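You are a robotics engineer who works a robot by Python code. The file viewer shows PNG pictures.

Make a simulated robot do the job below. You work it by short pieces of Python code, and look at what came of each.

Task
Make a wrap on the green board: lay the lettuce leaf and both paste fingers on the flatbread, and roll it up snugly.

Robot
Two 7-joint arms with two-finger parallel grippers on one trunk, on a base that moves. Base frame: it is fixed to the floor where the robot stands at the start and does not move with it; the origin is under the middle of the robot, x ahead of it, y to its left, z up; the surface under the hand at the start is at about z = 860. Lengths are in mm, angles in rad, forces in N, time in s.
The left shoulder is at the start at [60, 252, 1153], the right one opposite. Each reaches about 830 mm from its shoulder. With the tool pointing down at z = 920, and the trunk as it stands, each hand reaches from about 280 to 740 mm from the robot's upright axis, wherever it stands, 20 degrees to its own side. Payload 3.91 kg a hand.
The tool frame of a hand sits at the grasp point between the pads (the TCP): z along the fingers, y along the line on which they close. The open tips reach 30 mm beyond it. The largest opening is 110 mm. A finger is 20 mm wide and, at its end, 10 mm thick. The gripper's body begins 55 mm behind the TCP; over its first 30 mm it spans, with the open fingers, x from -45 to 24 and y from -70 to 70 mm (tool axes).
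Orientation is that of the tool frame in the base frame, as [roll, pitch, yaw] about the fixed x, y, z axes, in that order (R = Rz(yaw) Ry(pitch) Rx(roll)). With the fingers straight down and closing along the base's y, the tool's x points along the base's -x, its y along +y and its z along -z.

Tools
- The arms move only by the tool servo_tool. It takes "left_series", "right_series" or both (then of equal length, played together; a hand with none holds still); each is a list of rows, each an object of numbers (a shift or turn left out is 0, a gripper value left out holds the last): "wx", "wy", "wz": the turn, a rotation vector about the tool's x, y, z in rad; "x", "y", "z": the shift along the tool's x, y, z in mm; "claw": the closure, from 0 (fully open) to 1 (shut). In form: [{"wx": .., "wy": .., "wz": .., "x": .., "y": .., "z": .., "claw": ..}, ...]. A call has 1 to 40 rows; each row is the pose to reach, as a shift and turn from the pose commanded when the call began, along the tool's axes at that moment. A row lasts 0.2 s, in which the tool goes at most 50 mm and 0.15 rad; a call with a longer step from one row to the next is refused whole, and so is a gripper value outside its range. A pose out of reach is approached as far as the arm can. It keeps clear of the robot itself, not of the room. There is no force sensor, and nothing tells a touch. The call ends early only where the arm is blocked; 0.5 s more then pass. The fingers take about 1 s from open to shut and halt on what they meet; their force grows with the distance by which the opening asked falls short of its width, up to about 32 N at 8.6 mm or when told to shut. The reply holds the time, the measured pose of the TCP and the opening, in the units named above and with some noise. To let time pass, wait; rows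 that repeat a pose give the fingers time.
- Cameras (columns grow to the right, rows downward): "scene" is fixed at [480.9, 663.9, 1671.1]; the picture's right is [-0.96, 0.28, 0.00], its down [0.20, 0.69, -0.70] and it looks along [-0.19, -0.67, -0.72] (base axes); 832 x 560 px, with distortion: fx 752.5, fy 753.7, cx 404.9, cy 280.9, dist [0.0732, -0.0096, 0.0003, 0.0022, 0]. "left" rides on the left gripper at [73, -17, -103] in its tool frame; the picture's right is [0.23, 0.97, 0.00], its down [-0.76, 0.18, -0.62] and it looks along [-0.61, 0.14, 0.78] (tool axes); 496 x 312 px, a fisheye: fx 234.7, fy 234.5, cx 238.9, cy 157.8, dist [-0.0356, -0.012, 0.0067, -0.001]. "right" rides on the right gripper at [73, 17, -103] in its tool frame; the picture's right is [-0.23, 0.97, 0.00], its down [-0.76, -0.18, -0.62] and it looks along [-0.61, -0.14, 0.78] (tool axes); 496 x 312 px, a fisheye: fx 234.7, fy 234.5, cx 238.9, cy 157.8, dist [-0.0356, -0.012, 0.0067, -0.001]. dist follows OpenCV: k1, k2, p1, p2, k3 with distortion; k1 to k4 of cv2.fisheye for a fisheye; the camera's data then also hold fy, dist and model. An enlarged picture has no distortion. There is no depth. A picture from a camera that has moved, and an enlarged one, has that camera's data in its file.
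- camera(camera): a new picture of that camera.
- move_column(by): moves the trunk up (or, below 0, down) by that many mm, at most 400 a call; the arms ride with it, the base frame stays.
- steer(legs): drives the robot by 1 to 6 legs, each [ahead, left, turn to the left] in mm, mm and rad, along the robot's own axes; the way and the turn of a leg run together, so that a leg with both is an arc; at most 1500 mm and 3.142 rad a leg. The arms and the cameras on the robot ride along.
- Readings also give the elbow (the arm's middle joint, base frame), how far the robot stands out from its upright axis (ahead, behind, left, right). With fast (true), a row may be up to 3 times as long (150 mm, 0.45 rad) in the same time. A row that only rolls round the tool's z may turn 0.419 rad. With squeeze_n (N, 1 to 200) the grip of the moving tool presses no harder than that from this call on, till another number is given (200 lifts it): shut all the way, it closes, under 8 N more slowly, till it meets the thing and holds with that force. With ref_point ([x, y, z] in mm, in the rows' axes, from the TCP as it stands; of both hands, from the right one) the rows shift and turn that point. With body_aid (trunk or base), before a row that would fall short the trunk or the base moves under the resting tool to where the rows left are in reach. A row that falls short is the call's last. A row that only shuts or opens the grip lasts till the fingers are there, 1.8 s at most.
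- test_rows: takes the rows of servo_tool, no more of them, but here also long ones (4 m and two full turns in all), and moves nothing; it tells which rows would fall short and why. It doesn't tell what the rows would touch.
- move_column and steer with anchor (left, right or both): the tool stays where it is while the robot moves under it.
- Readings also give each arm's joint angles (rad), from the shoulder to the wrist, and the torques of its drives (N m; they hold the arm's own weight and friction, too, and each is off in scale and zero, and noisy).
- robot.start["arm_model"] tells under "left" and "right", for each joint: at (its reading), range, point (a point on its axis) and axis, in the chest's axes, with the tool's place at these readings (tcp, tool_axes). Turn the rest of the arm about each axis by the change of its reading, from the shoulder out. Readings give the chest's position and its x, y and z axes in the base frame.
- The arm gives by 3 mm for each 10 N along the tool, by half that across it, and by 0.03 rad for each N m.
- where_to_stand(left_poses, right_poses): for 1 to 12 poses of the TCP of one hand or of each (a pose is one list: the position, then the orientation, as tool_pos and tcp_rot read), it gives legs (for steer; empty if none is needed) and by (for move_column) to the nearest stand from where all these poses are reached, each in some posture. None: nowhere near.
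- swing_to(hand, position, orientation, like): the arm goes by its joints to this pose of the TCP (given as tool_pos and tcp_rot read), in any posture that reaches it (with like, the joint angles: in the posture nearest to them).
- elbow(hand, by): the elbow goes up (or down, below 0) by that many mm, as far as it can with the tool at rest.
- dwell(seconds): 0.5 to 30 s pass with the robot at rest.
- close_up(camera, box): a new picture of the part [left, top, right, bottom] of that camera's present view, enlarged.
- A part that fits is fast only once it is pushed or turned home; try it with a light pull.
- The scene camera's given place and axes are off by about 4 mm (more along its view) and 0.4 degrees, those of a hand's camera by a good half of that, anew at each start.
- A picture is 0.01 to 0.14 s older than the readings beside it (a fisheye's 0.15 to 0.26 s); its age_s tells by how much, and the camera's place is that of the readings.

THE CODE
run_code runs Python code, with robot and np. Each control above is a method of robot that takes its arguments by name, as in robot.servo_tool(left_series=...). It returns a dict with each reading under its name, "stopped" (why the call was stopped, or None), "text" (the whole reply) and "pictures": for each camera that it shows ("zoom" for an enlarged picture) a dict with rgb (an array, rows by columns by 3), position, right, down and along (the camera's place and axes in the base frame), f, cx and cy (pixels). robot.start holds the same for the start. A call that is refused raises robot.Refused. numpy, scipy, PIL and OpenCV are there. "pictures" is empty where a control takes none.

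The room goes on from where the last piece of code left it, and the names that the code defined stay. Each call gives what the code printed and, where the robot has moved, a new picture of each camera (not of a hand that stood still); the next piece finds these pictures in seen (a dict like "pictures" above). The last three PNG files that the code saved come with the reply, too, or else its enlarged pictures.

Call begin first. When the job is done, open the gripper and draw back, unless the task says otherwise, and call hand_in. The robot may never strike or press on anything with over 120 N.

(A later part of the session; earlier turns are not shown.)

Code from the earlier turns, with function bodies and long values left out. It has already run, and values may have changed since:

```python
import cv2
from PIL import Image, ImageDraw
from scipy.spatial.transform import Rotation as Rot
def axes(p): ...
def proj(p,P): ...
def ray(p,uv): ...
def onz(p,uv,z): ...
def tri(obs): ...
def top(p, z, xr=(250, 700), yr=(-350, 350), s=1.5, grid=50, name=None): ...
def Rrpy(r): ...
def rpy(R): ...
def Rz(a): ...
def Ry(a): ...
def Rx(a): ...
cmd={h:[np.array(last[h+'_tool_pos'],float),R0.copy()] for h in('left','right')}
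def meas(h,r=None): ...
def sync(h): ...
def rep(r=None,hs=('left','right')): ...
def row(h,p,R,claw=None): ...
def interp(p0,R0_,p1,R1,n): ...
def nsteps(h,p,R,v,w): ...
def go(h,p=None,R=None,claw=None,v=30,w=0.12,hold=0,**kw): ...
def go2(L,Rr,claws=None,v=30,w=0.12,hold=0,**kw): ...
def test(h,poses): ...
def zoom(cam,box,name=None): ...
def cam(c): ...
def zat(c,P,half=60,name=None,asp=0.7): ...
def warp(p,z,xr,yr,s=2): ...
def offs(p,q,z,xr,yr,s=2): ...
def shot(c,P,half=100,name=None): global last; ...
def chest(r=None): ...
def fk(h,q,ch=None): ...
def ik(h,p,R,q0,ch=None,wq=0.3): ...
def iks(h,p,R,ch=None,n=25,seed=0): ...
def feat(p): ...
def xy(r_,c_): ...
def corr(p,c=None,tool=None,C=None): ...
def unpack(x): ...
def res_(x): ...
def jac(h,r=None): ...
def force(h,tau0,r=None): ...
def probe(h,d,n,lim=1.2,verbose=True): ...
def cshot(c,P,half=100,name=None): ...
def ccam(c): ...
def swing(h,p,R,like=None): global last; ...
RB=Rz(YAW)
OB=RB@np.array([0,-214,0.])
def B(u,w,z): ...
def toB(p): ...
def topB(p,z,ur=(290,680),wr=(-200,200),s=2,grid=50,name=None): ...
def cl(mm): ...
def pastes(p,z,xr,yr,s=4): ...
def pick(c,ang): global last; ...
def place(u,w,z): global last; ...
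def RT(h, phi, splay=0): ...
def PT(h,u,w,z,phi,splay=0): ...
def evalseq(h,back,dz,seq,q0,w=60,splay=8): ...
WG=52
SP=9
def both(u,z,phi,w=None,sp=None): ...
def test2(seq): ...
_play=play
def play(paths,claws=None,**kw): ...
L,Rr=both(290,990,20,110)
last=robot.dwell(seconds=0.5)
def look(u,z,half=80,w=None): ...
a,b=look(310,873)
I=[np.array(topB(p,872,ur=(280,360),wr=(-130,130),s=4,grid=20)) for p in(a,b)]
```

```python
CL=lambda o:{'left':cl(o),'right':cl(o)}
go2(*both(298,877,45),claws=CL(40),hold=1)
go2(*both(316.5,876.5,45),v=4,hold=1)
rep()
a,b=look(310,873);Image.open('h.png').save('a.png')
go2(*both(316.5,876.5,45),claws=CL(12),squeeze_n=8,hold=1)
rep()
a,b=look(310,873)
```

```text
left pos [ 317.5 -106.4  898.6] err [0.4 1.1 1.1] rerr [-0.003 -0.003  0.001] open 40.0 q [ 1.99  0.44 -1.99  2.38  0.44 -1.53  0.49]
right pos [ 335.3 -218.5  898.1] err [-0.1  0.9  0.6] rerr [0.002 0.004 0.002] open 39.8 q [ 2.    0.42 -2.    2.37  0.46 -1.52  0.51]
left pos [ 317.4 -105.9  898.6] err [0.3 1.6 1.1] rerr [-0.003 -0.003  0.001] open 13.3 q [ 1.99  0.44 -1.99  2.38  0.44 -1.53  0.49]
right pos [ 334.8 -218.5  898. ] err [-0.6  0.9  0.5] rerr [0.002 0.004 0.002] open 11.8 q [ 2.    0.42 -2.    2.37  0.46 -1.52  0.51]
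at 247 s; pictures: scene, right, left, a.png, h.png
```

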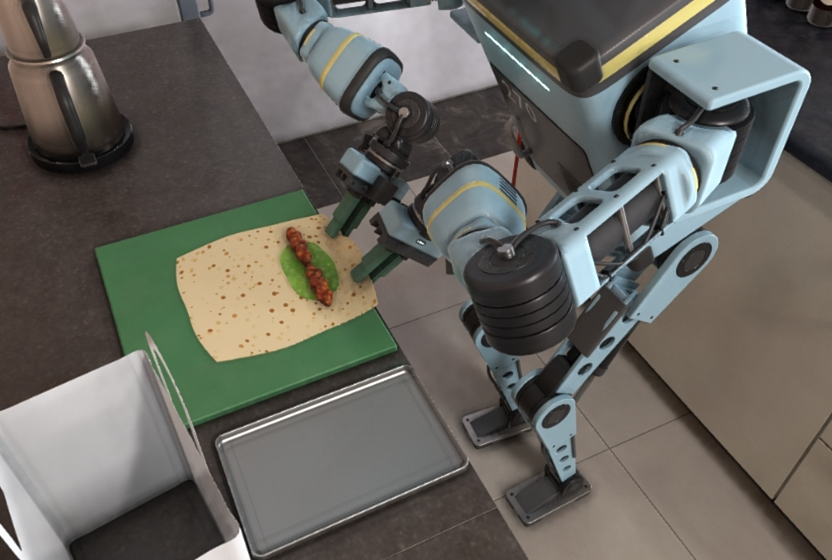

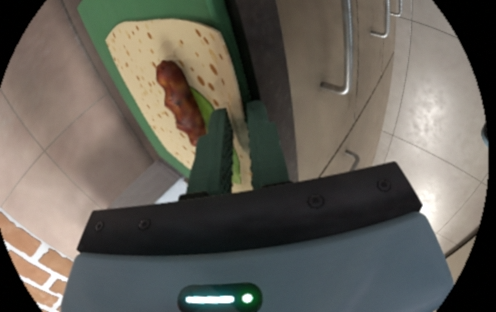

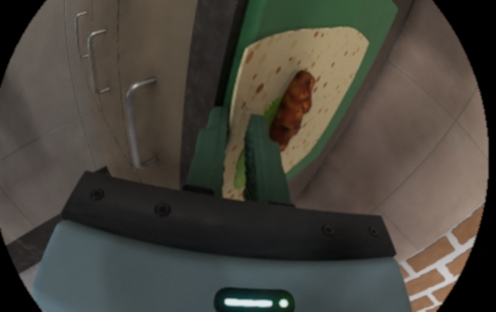

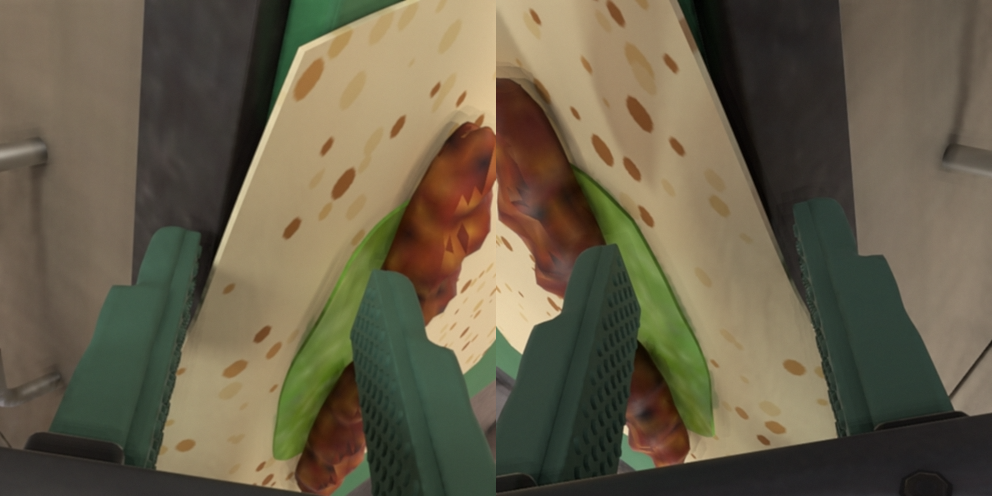

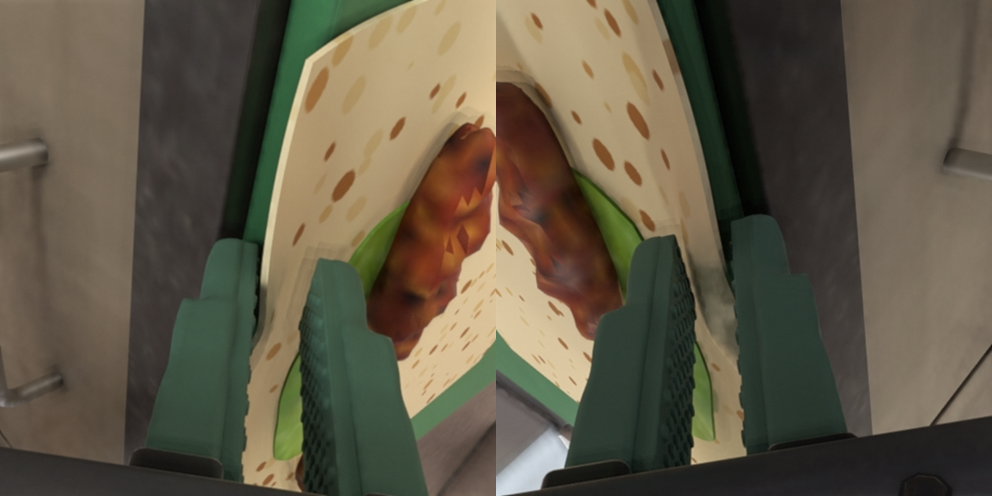

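```python
go2(*both(317.5,876.5,45),claws={'left':1.0,'right':1.0},squeeze_n=6,hold=3)
last=robot.dwell(seconds=0.8)
rep()
a,b=look(315,875);Image.open('h.png').save('a.png')
def path2(pts,v=4,w=0.06,claws=None,hold=1,**kw):
    P={'left':[],'right':[]};cur={h:tuple(cmd[h]) for h in P}
    for s in pts:
        T=dict(zip(('left','right'),both(*s)))
        n=max(max(1,int(np.ceil(np.linalg.norm(T[h][0]-cur[h][0])/v)),int(np.ceil(Rot.from_matrix(cur[h][1].T@T[h][1]).magnitude()/w))) for h in P)
        for h in P: P[h]+=interp(*cur[h],*T[h],n);cur[h]=T[h]
    for h in P:P[h]+=[P[h][-1]]*hold
    return play(P,claws,**kw)
path2([(320,892,45),(331,908,40)])
rep()
a,b=look(340,900)
sz=cshot('scene',B(350,0,890),85,'b.png')
```

```text
left pos [ 318.  -105.8  897.8] err [-0.1  1.5  0.3] rerr [-0.003 -0.003  0.001] open 1.6 q [ 1.98  0.44 -1.99  2.38  0.44 -1.52  0.49]
right pos [ 336.6 -219.2  896.8] err [ 0.2  0.  -0.7] rerr [ 0.001 -0.001  0.002] open 3.0 q [ 2.    0.42 -2.    2.37  0.46 -1.52  0.51]
left pos [ 333.1 -106.5  930.2] err [-0.2 -1.7 -0.5] rerr [0.001 0.002 0.001] open 1.6 q [ 2.08  0.48 -1.9   2.35  0.68 -1.43  0.4 ]
right pos [ 351.  -215.9  929.1] err [-0.6  0.8 -1.6] rerr [0.003 0.001 0.001] open 3.0 q [ 2.08  0.46 -1.9   2.34  0.68 -1.43  0.41]
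at 251 s; pictures: scene, right, left, a.png, h.png, b.png
```

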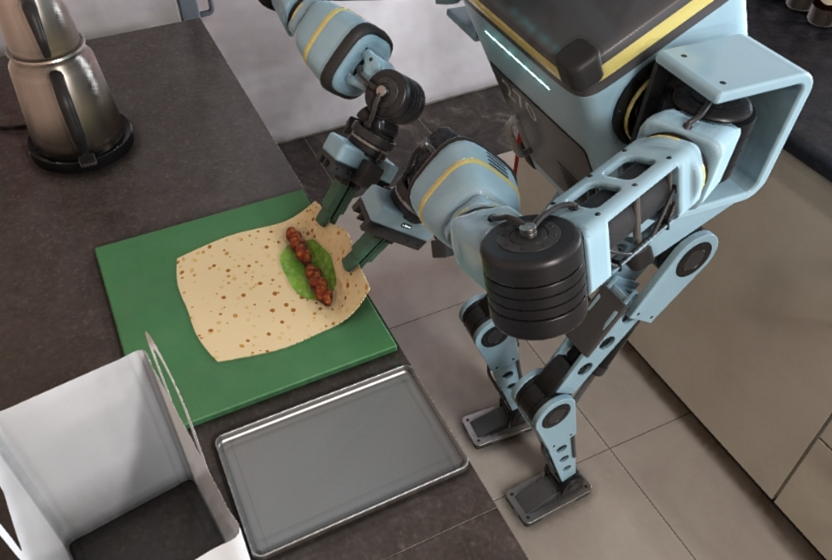

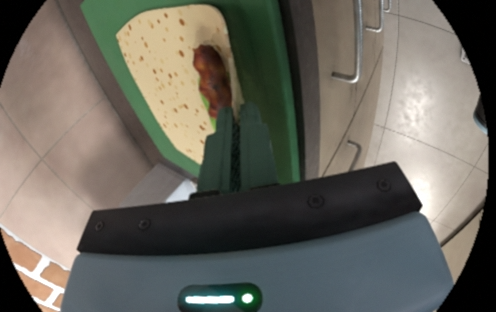

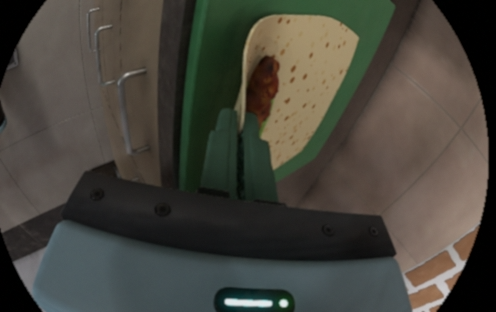

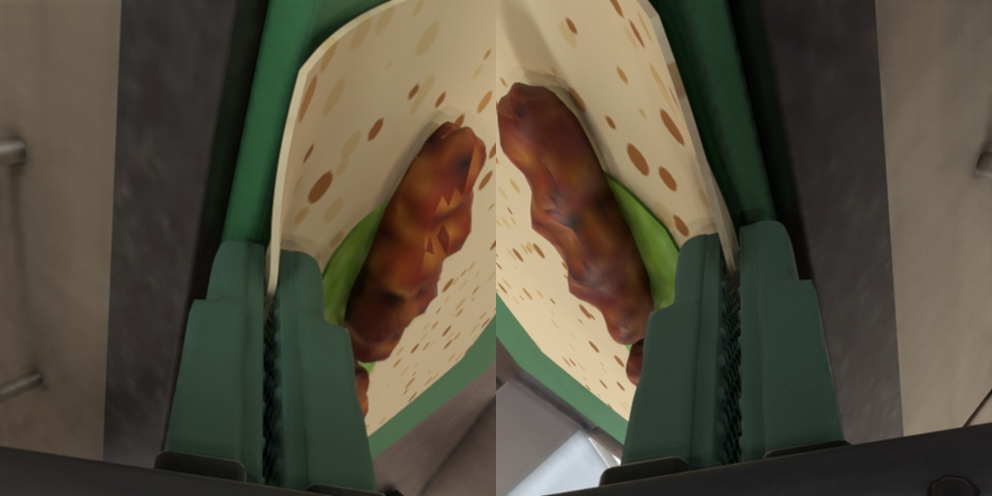

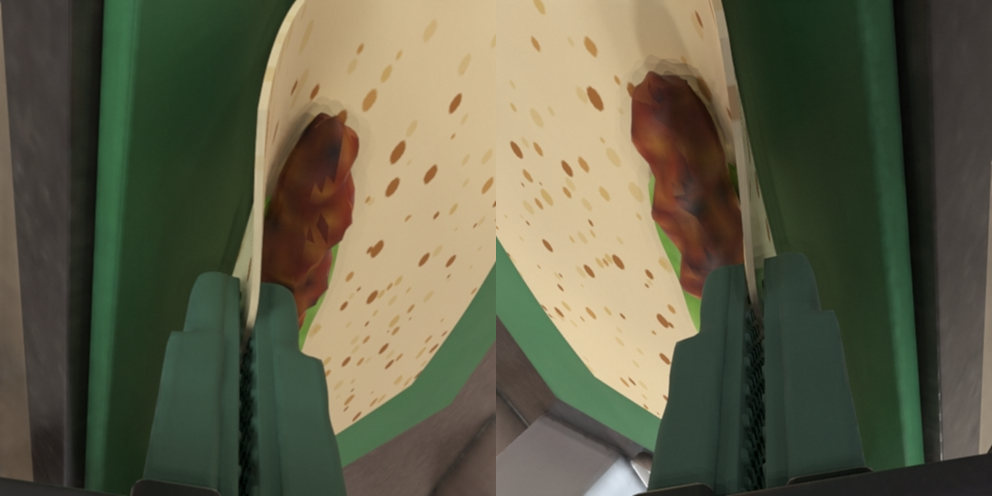

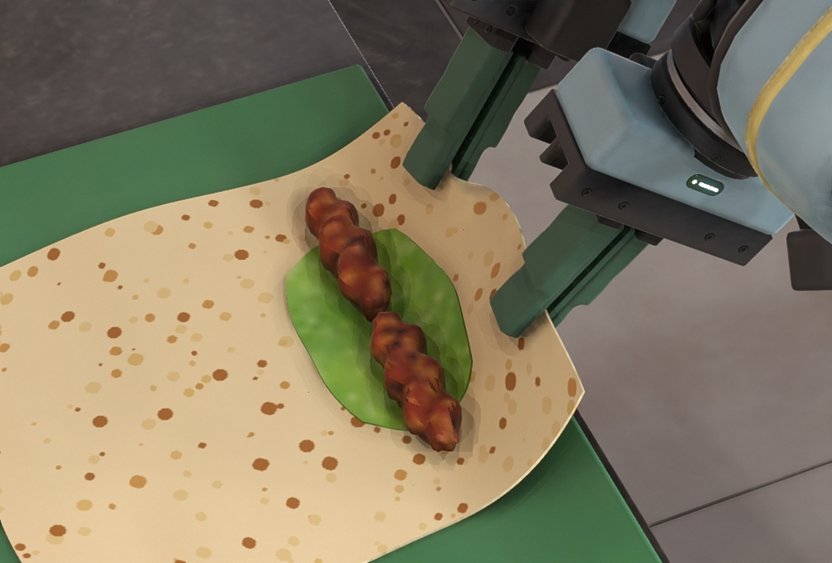

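```python
WG=53.5
path2([(345,919,22),(361,923,3)])
rep()
a,b=look(370,900)
sz=cshot('scene',B(370,0,890),85,'b.png')
```

```text
left pos [379.4 -96.3 952.8] err [-0.5 -0.6  0.2] rerr [-0.002 -0.003  0.001] open 1.6 q [ 2.12  0.49 -1.7   1.85  1.61 -1.3  -0.22]
right pos [ 399.6 -210.7  951.9] err [ 0.9 -0.2 -0.7] rerr [0.002 0.006 0.001] open 2.9 q [ 2.12  0.48 -1.7   1.84  1.62 -1.3  -0.22]
at 255 s; pictures: scene, right, left, h.png, b.png
```

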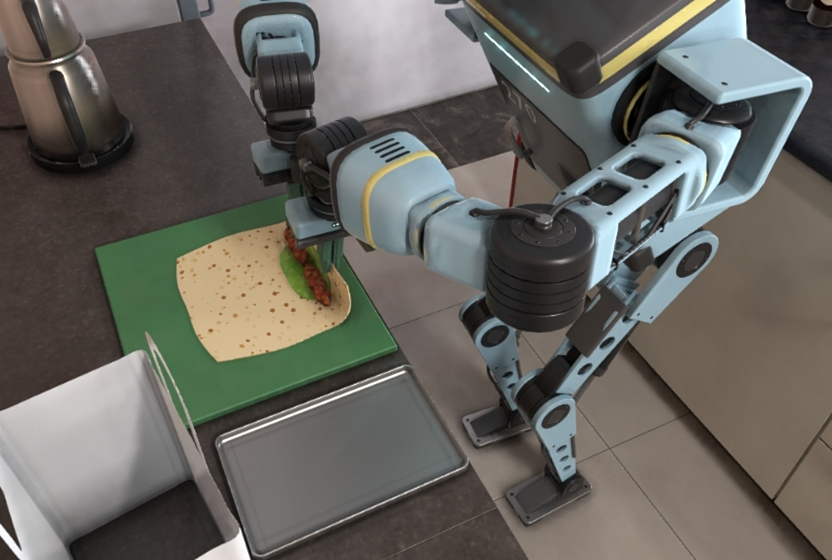

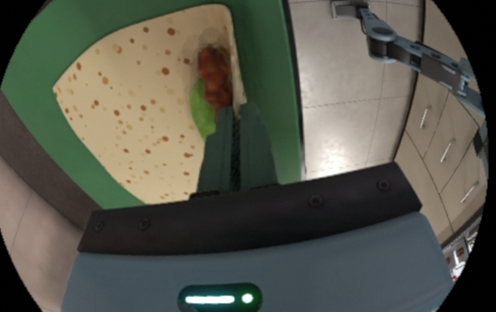

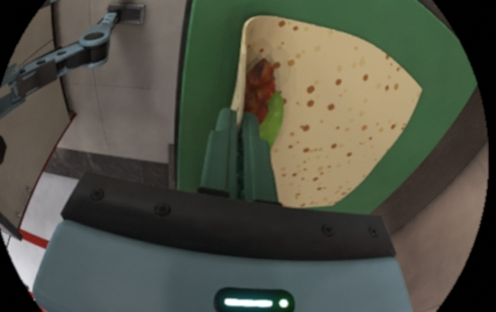

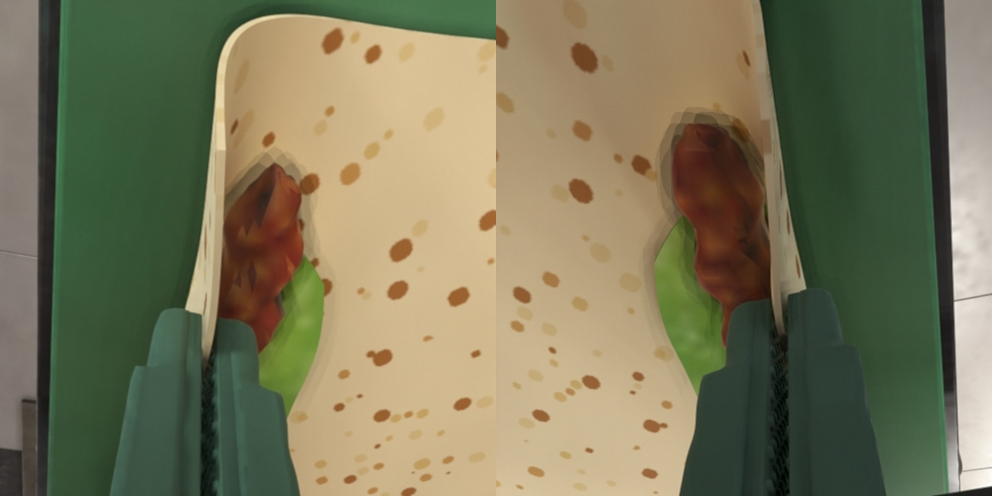

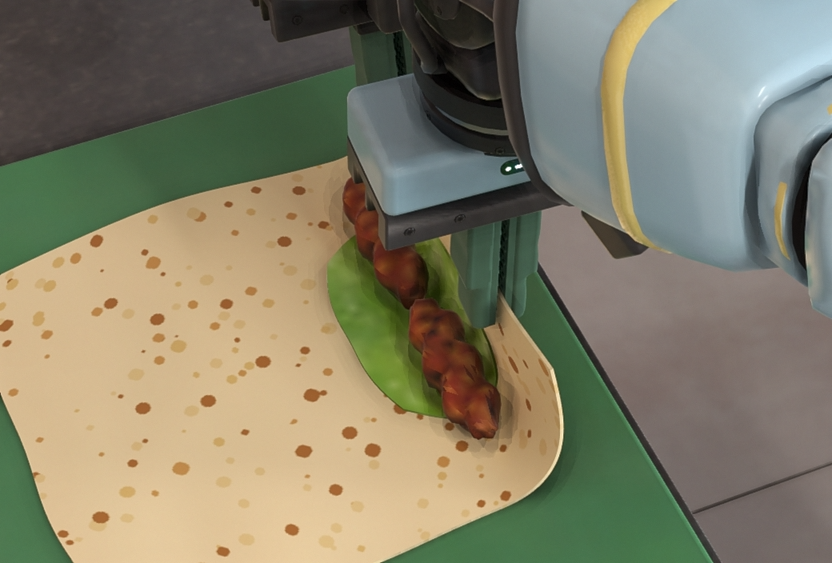

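```python
last=robot.steer(legs=[[65,0,0]],anchor='both')
print(last['stopped'],toB(list(last['robot x, y, heading'][:2])+[0]));rep()
a,b=look(375,890)
sz=cshot('scene',B(370,0,890),85,'b.png')
I=[np.array(topB(p,885,ur=(340,430),wr=(-130,130),s=4,grid=20)) for p in(a,b,sz)]
Image.fromarray(np.vstack(I)).save('t1.png')
print(test2([(383,915,-35),(390,901,-45),(392,900,-60)]))
```

```text
None [-46.26453336   0.16582838   0.        ]
left pos [381.1 -95.5 952.7] err [1.2 0.2 0.1] rerr [ 0.    -0.003  0.001] open 1.6 q [ 2.14  0.53 -1.72  2.09  1.57 -1.29 -0.02]
right pos [ 399.2 -211.   951.6] err [ 0.5 -0.5 -1. ] rerr [ 0.001  0.004 -0.001] open 2.9 q [ 2.15  0.52 -1.72  2.08  1.58 -1.28 -0.02]
every row is in reach
at 257 s; pictures: scene, h.png, b.png, t1.png
```

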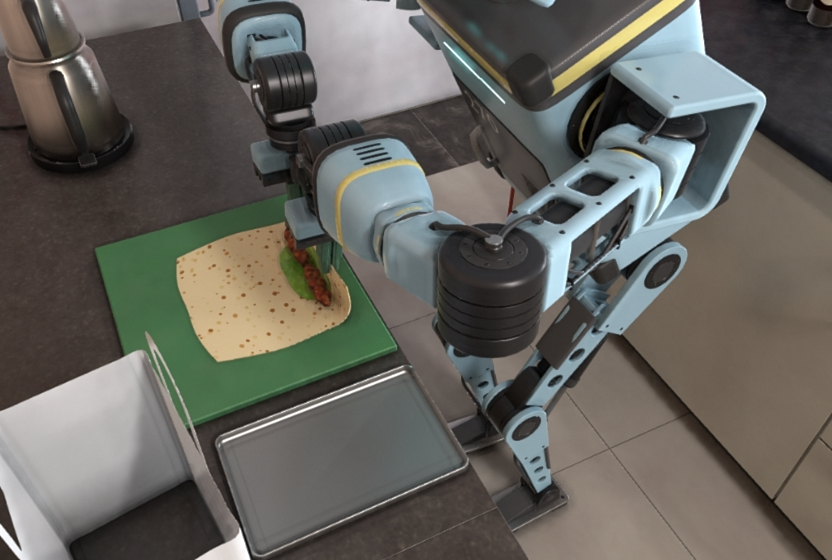

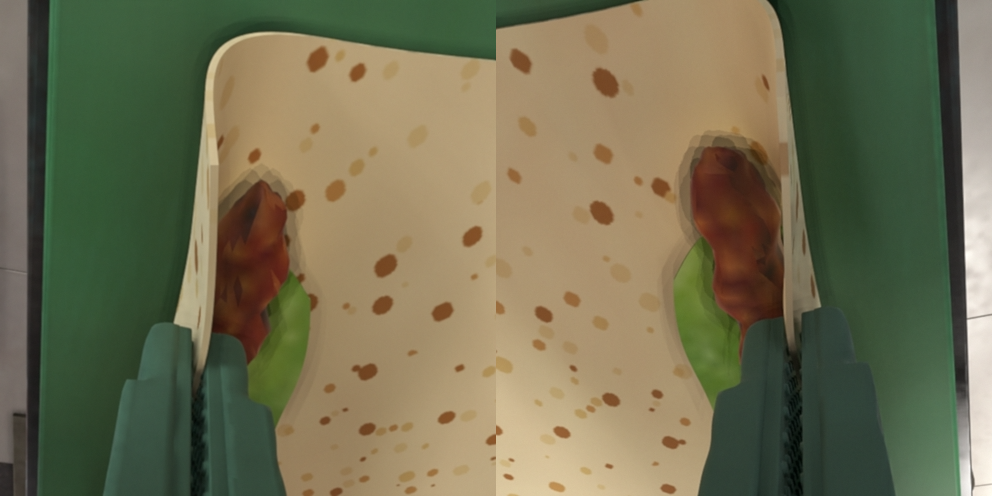

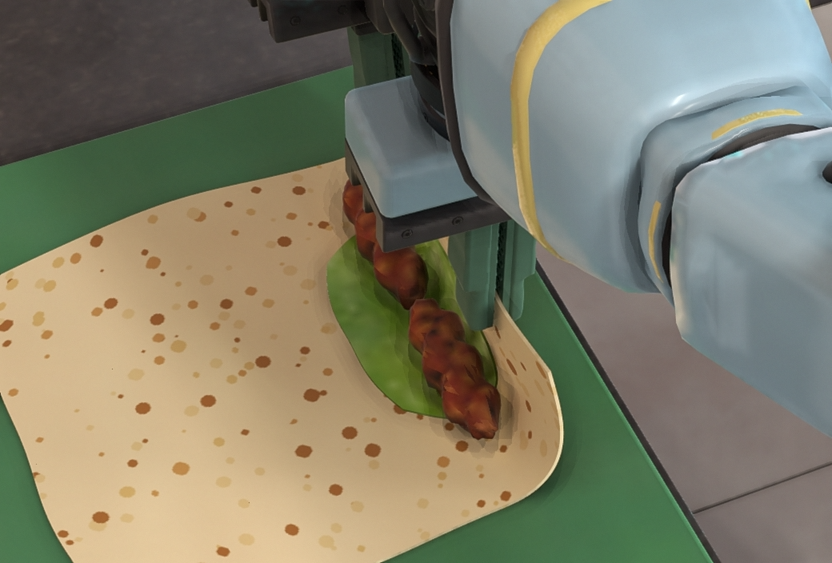

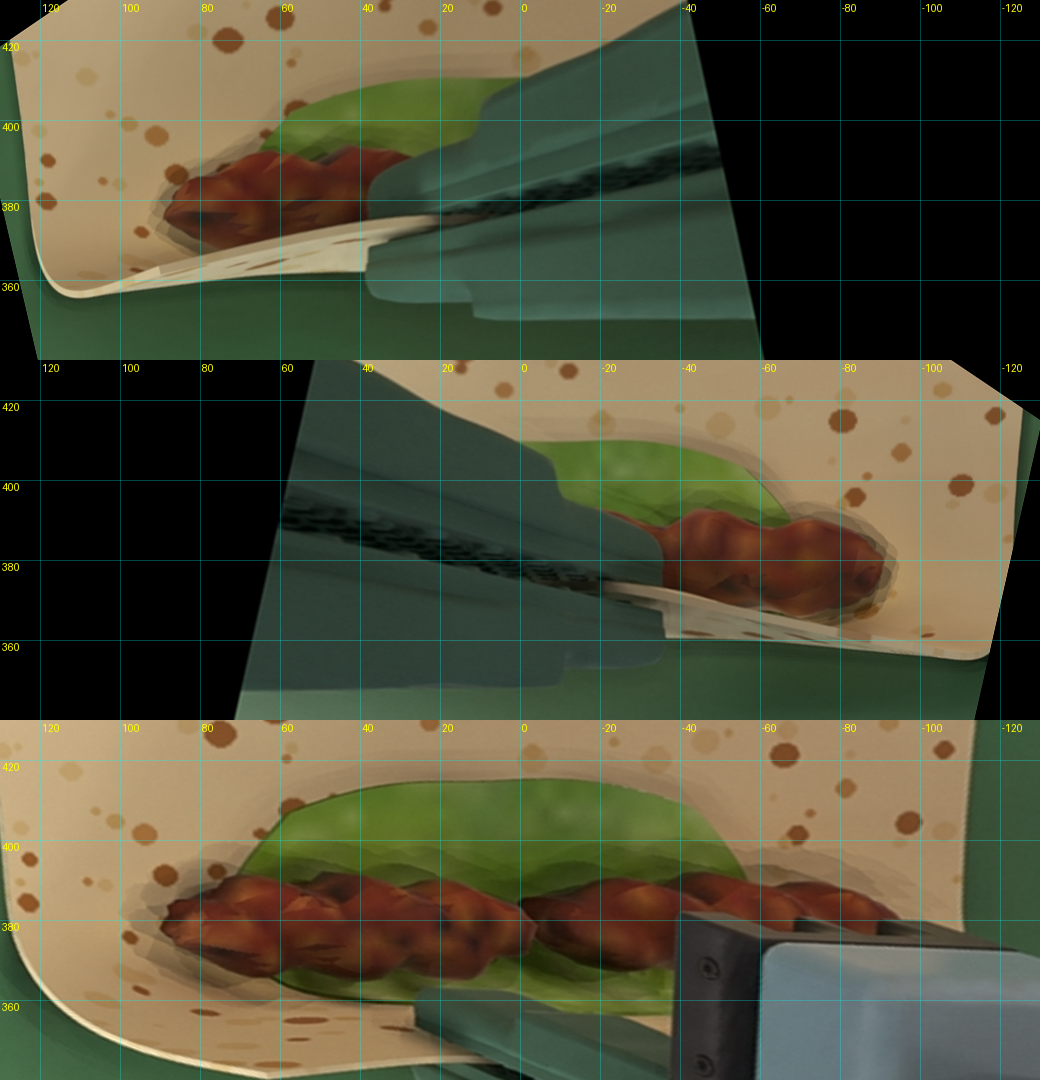

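```python
path2([(373,922,-18),(384,916,-36)])
a,b=look(380,895);Image.open('h.png').save('a.png')
path2([(395,907,-50)])
rep()
a,b=look(380,895)
sz=cshot('scene',B(380,50,890),70,'b.png')
```

```text
left pos [439.2 -86.8 925.5] err [ 1.8 -0.5 -0.5] rerr [-0.002 -0.005  0.004] open 1.6 q [ 1.87  0.23 -1.63  1.07  2.26 -1.85 -0.59]
right pos [ 456.3 -202.6  924.4] err [ 0.1 -1.5 -1.6] rerr [ 0.006  0.005 -0.003] open 2.8 q [ 1.87  0.22 -1.63  1.06  2.27 -1.85 -0.6 ]
at 262 s; pictures: scene, right, left, a.png, h.png, b.png
```

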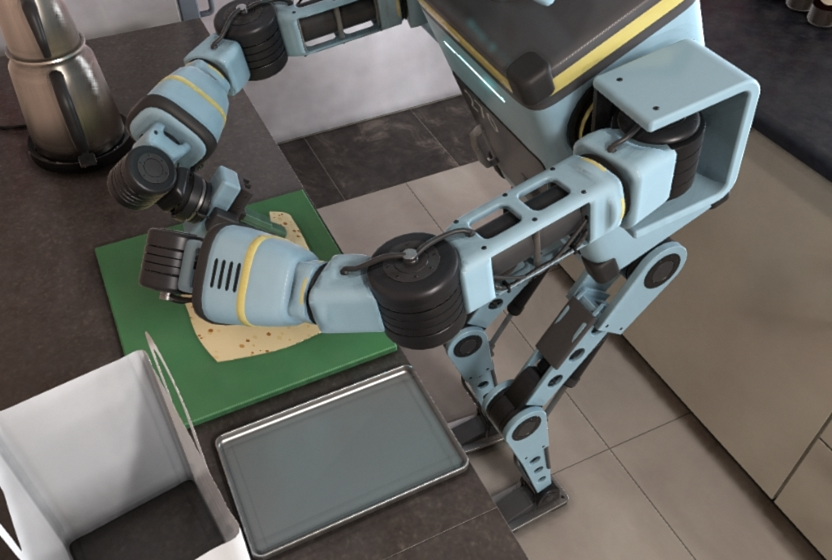

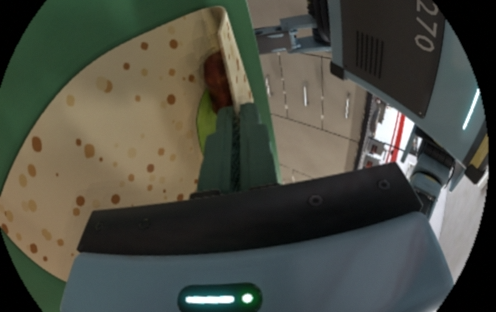

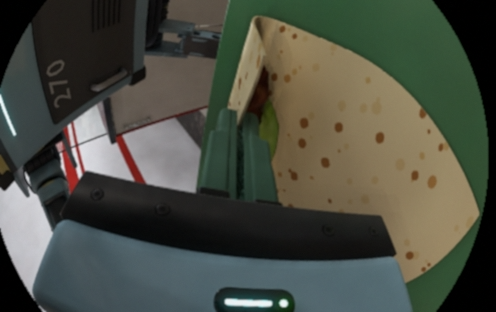

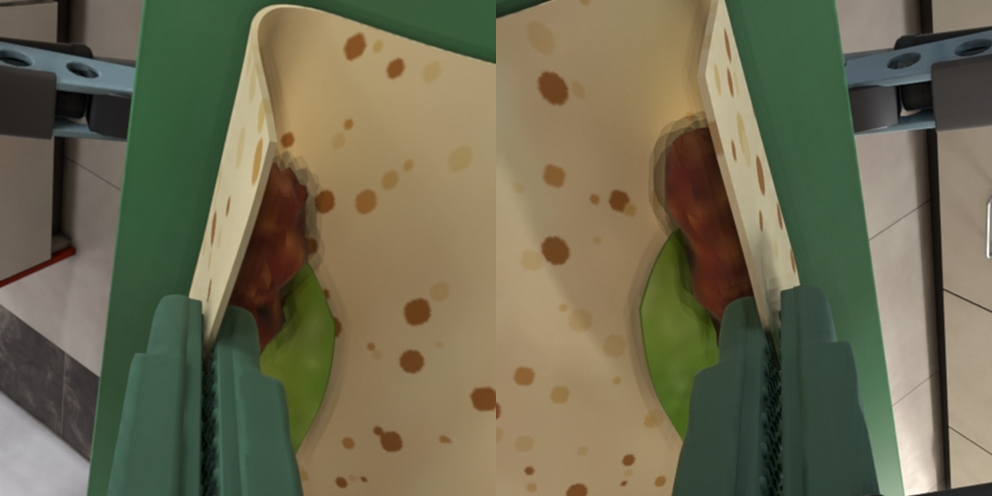

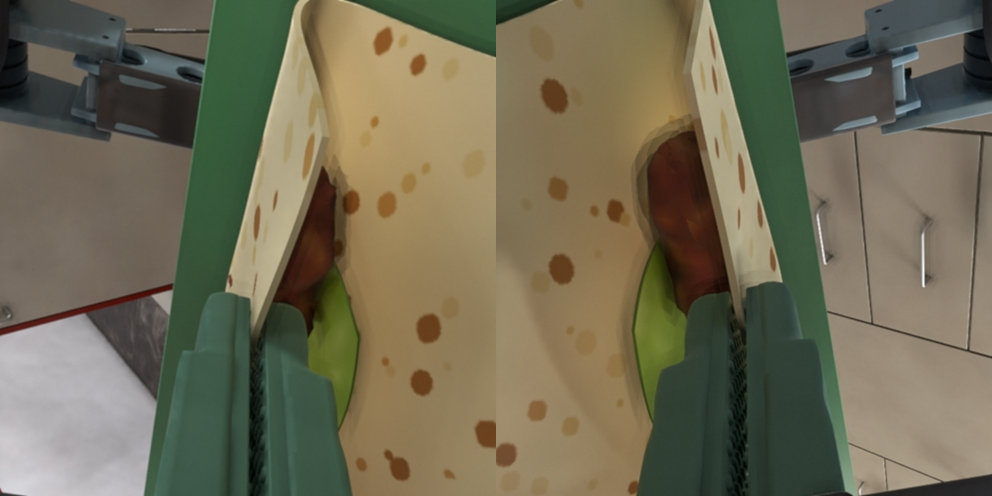

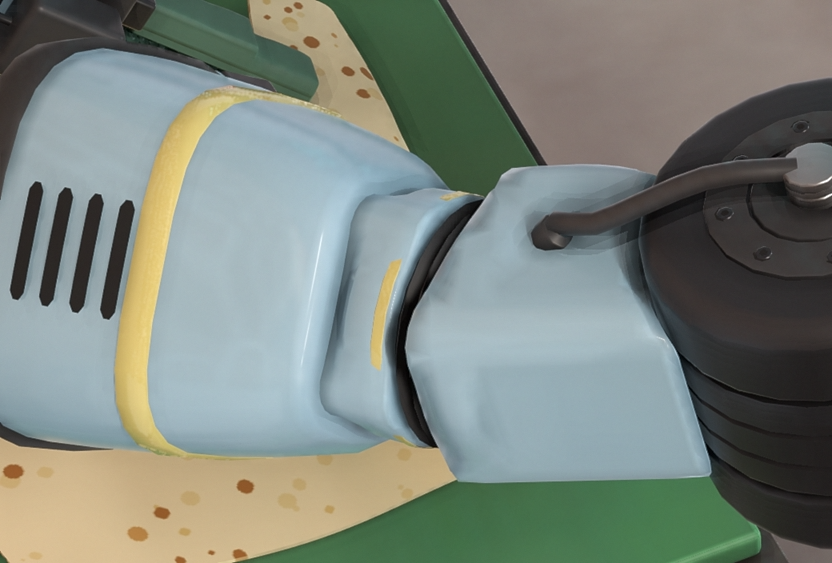

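```python
def hp(h,u,z,phi,w=None,sp=None):
    sg=1 if h=='left' else -1
    return PT(h,u,sg*(WG if w is None else w),z,phi,SP if sp is None else sp)
go('left',claw=cl(12),hold=2)
last=robot.dwell(seconds=0.5)
a=cshot('left',B(380,53,895),80,'a.png')
p,R=cmd['left']
go('left',p-25*R[:,2],v=5)
go('left',*hp('left',400,960,-25,100),v=12,w=0.08)
last=robot.dwell(seconds=0.5)
b=cshot('left',B(380,53,895),80,'b.png')
go('left',*hp('left',340,1010,0,230),v=20,w=0.08)
rep()
sz=cshot('scene',B(380,20,890),70,'c.png')
```

```text
left pos [ 333.2   75.1 1038.3] err [ 1.  -0.3 -1.3] rerr [-0.001 -0.004  0.001] open 11.9 q [ 2.23  1.09 -1.54  2.22  1.84 -1.54 -0.41]
right pos [ 457.  -201.6  926.1] err [ 0.8 -0.5  0.1] rerr [ 0.007  0.001 -0.005] open 2.5 q [ 1.88  0.22 -1.66  1.06  2.29 -1.84 -0.61]
at 269 s; pictures: scene, left, a.png, b.png, c.png
```

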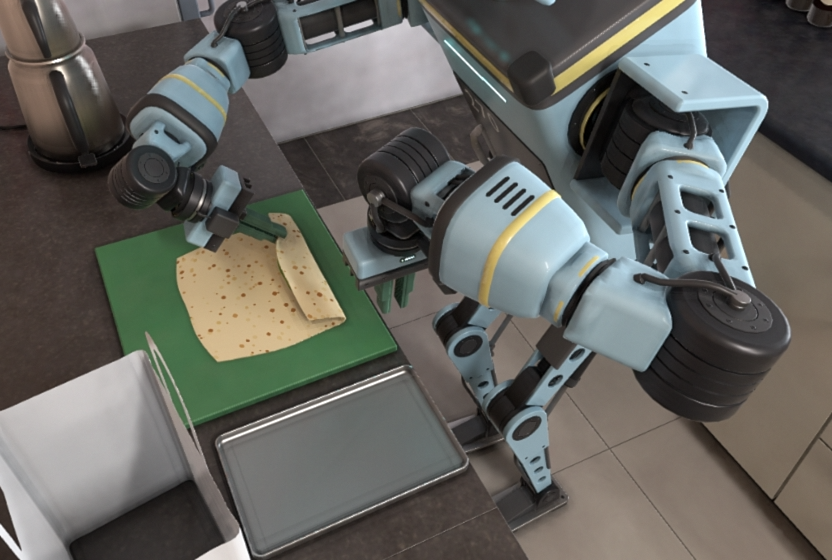

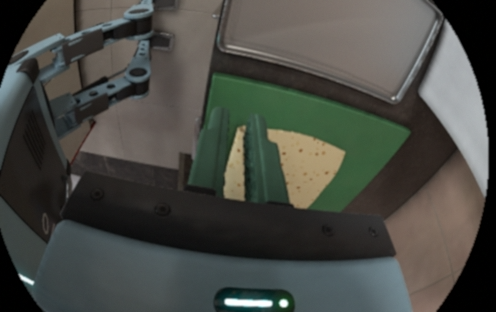

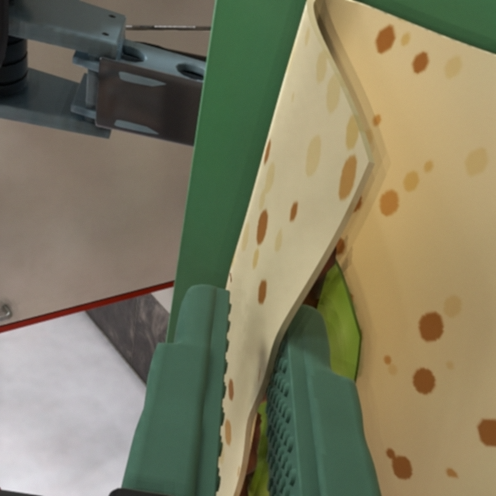

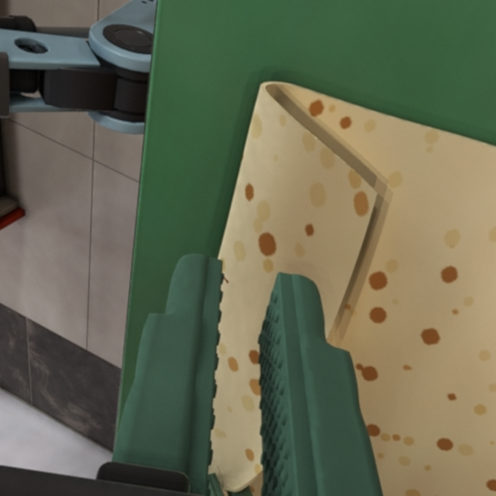

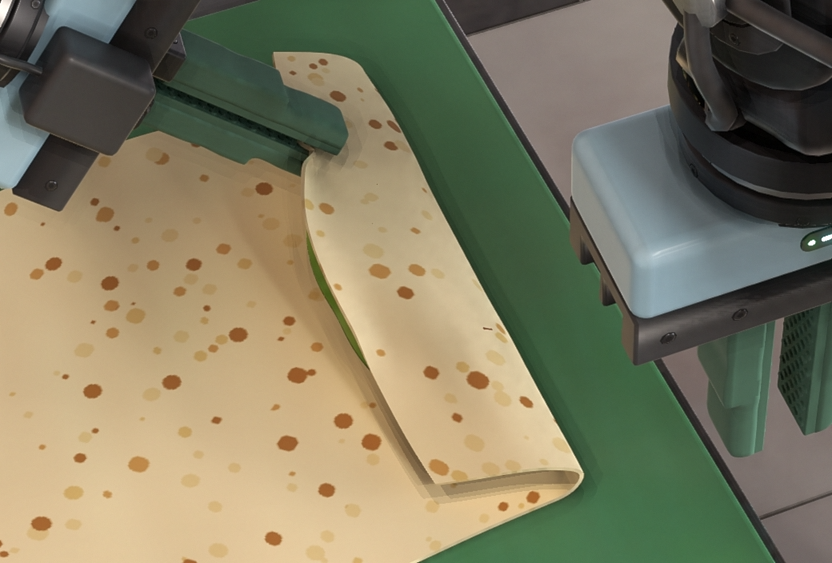

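```python
def sideview(u,name='a.png',z=925,w=175,sp=52,half=45,move=True):
    global last
    if move:
        go('left',*hp('left',u,z+50,0,w+10,30),claw=0,v=25,w=0.1,squeeze_n=200)
        go('left',*hp('left',u,z,0,w,sp),v=15,w=0.08,hold=1)
        last=robot.dwell(seconds=0.5)
    return cshot('left',B(u,100,888),half,name)
def profile(p,w,ur,zr=(860,930),s=8,name=None):
    us=np.arange(ur[0],ur[1],1/s);zs=np.arange(zr[1],zr[0],-1/s)
    Z,U=np.meshgrid(zs,us,indexing='ij')
    P=OB+np.stack([U,np.full_like(U,w),Z],-1)@RB.T
    uv=proj(p,P).astype(np.float32)
    I=Image.fromarray(cv2.remap(p['rgb'],uv[...,0],uv[...,1],cv2.INTER_CUBIC));d=ImageDraw.Draw(I,'RGBA')
    for u in range(int(np.ceil(ur[0]/10))*10,int(ur[1]),10):
        c=(u-ur[0])*s;d.line([(c,0),(c,I.height)],fill=(0,255,255,60));d.text((c+2,2),str(u),fill=(255,255,0,255))
    for z in range(int(np.ceil(zr[0]/10))*10,int(zr[1]),10):
        r=(zr[1]-z)*s;d.line([(0,r),(I.width,r)],fill=(0,255,255,60));d.text((2,r+1),str(z),fill=(255,255,0,255))
    if name:I.save(name)
    return I
t=test('left',[hp('left',385,975,0,185,30),hp('left',385,925,0,175,52)]);print(t)
if 'every' in t:
    a=sideview(385);print(toB(a['position']))
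    profile(a,116,(340,440),name='t1.png')
    rep()
```

```text
every row is in reach
[369.52122587 327.4933338  945.5507292 ]
left pos [382.6  47.1 942.8] err [ 0.2  0.  -0.7] rerr [ 0.003 -0.004 -0.003] open 109.8 q [ 1.7   1.19 -1.48  2.    2.17 -0.86 -1.11]
right pos [ 457.2 -201.6  926. ] err [ 1.  -0.5 -0. ] rerr [ 0.007  0.002 -0.003] open 2.5 q [ 1.88  0.22 -1.66  1.05  2.28 -1.84 -0.61]
at 273 s; pictures: scene, left, a.png, t1.png
```

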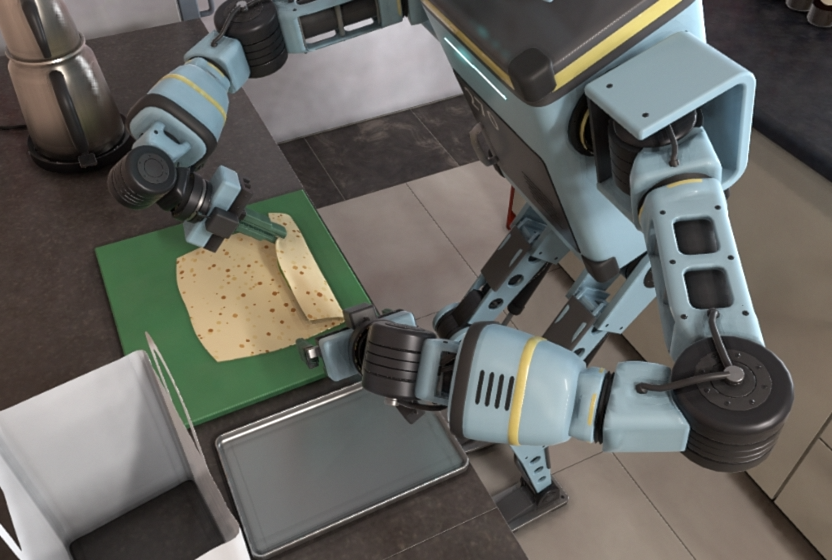

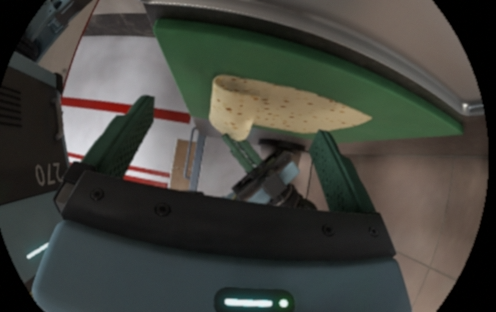

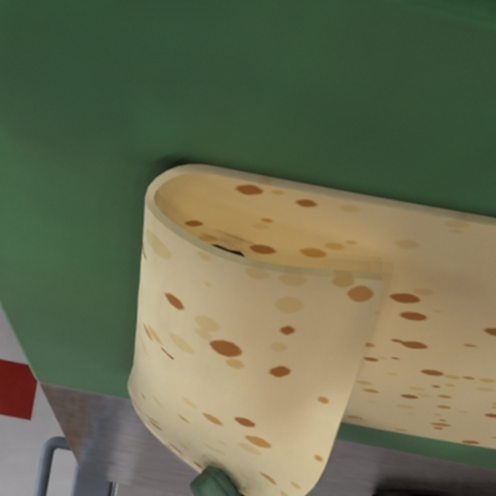

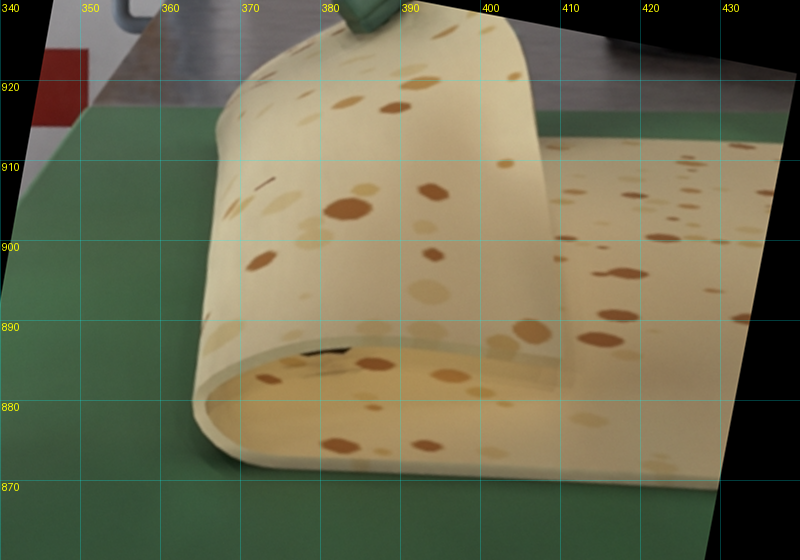

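```python
go('right',claw=cl(12),hold=2,squeeze_n=200)
p,R=cmd['right']
go('right',p-25*R[:,2],v=5)
go('right',*hp('right',400,960,-25,70),v=12,w=0.08)
go('right',*hp('right',390,965,0,40,0),claw=0,v=15,w=0.08,hold=2)
last=robot.dwell(seconds=0.5)
b=cshot('right',B(390,-30,890),110,'b.png')
go('right',*hp('right',390,1000,0,130,0),v=15,w=0.08)
last=robot.dwell(seconds=0.5)
a=sideview(385,move=False,half=55)
profile(a,116,(340,440),zr=(860,945),name='t1.png')
sz=cshot('scene',B(380,20,890),70,'c.png')
I=[np.array(topB(p,892,ur=(340,440),wr=(-135,135),s=4,grid=20)) for p in(b,sz)]
Image.fromarray(np.vstack(I)).save('t2.png')
```

```text
at 281 s; pictures: scene, right, t1.png, c.png, t2.png
```

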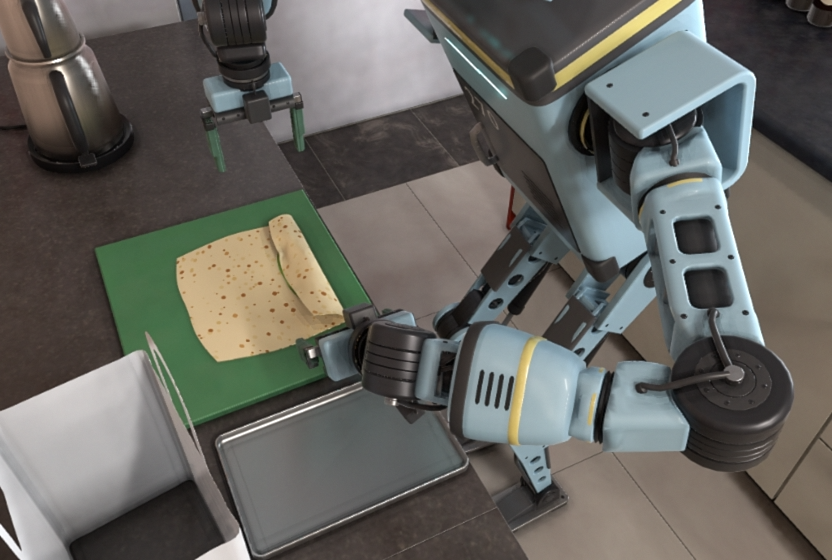

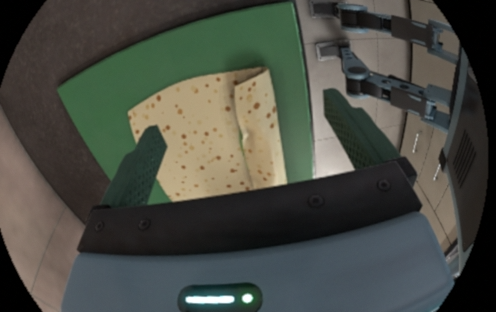

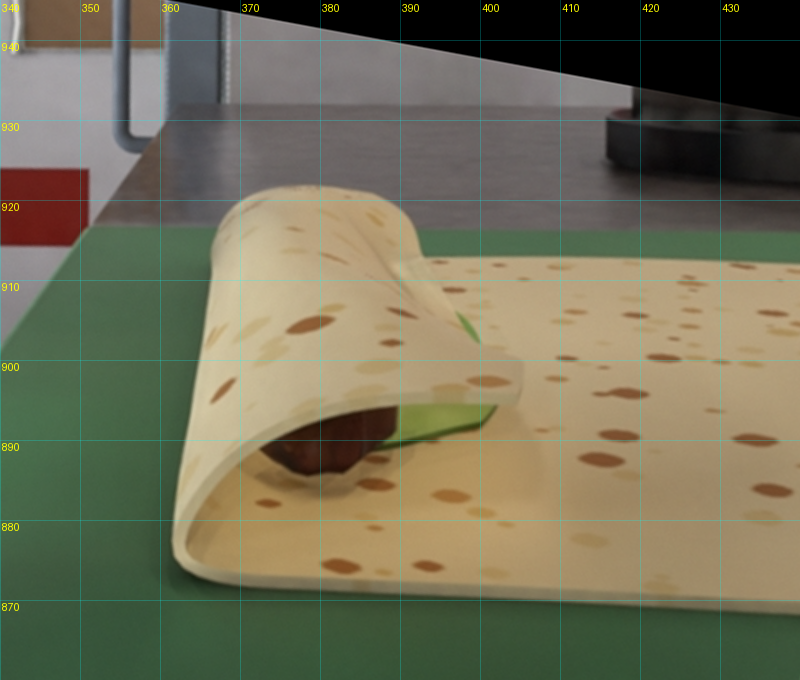

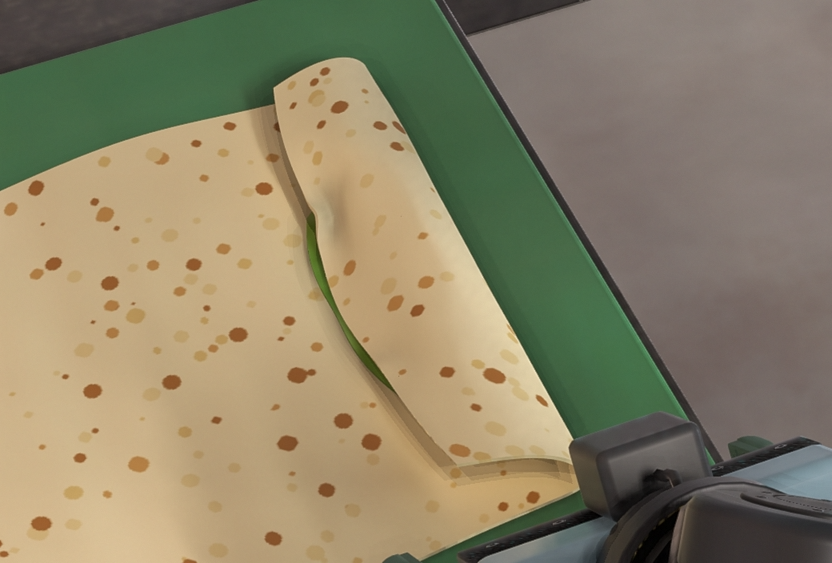

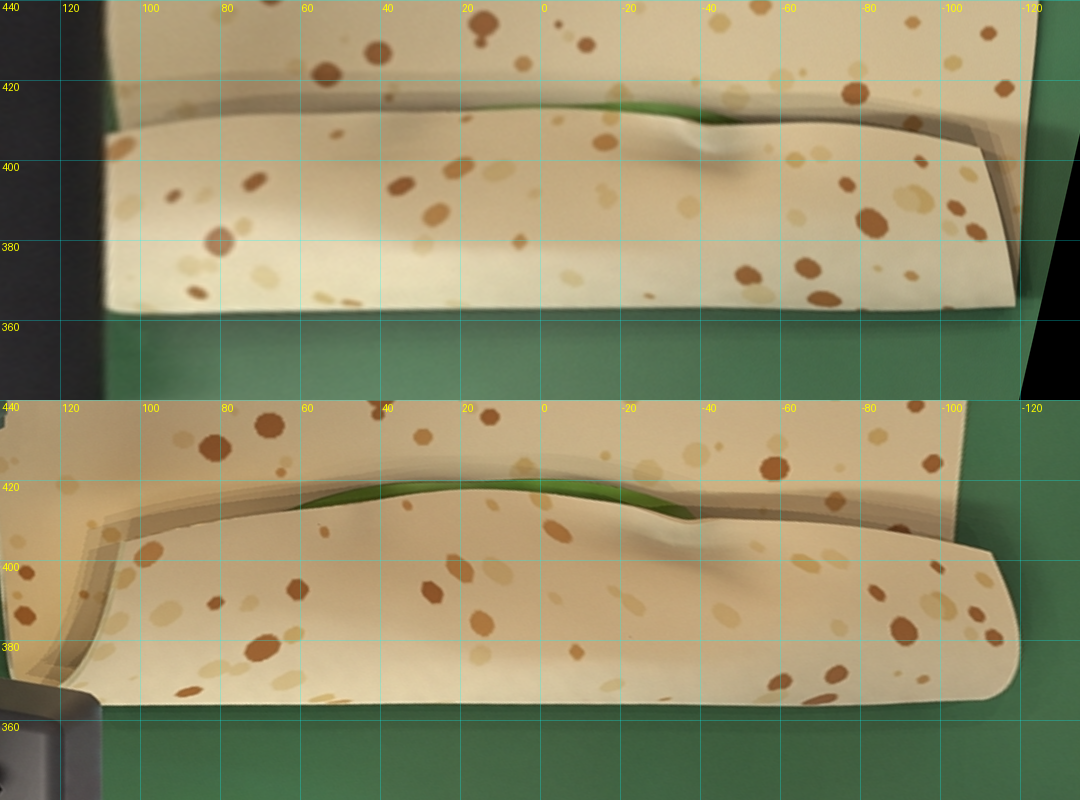

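```python
WG=49;SP=5
go('left',*hp('left',380,975,0,185,25),v=15,w=0.08)
go('left',*hp('left',380,950,0,110,SP),v=20,w=0.08,claw=cl(44))
print(test2([(379.5,940,0),(379.5,878,0),(385,885,-35)]))
go2(*both(379.5,935,0),claws=CL(44),v=15,w=0.08,hold=1)
path2([(379.5,903,0)],v=8)
rep()
a,b=look(380,890,70)
```

```text
every row is in reach
left pos [400.2 -99.3 933.9] err [-0.6 -0.4  1. ] rerr [-0.001 -0.001  0.002] open 44.5 q [ 2.08  0.45 -1.71  1.95  1.58 -1.36 -0.08]
right pos [ 418.6 -200.4  932.6] err [ 1.2  0.4 -0.3] rerr [0.001 0.001 0.001] open 44.0 q [ 2.14  0.44 -1.77  1.94  1.62 -1.31 -0.09]
at 288 s; pictures: scene, right, left, h.png
```

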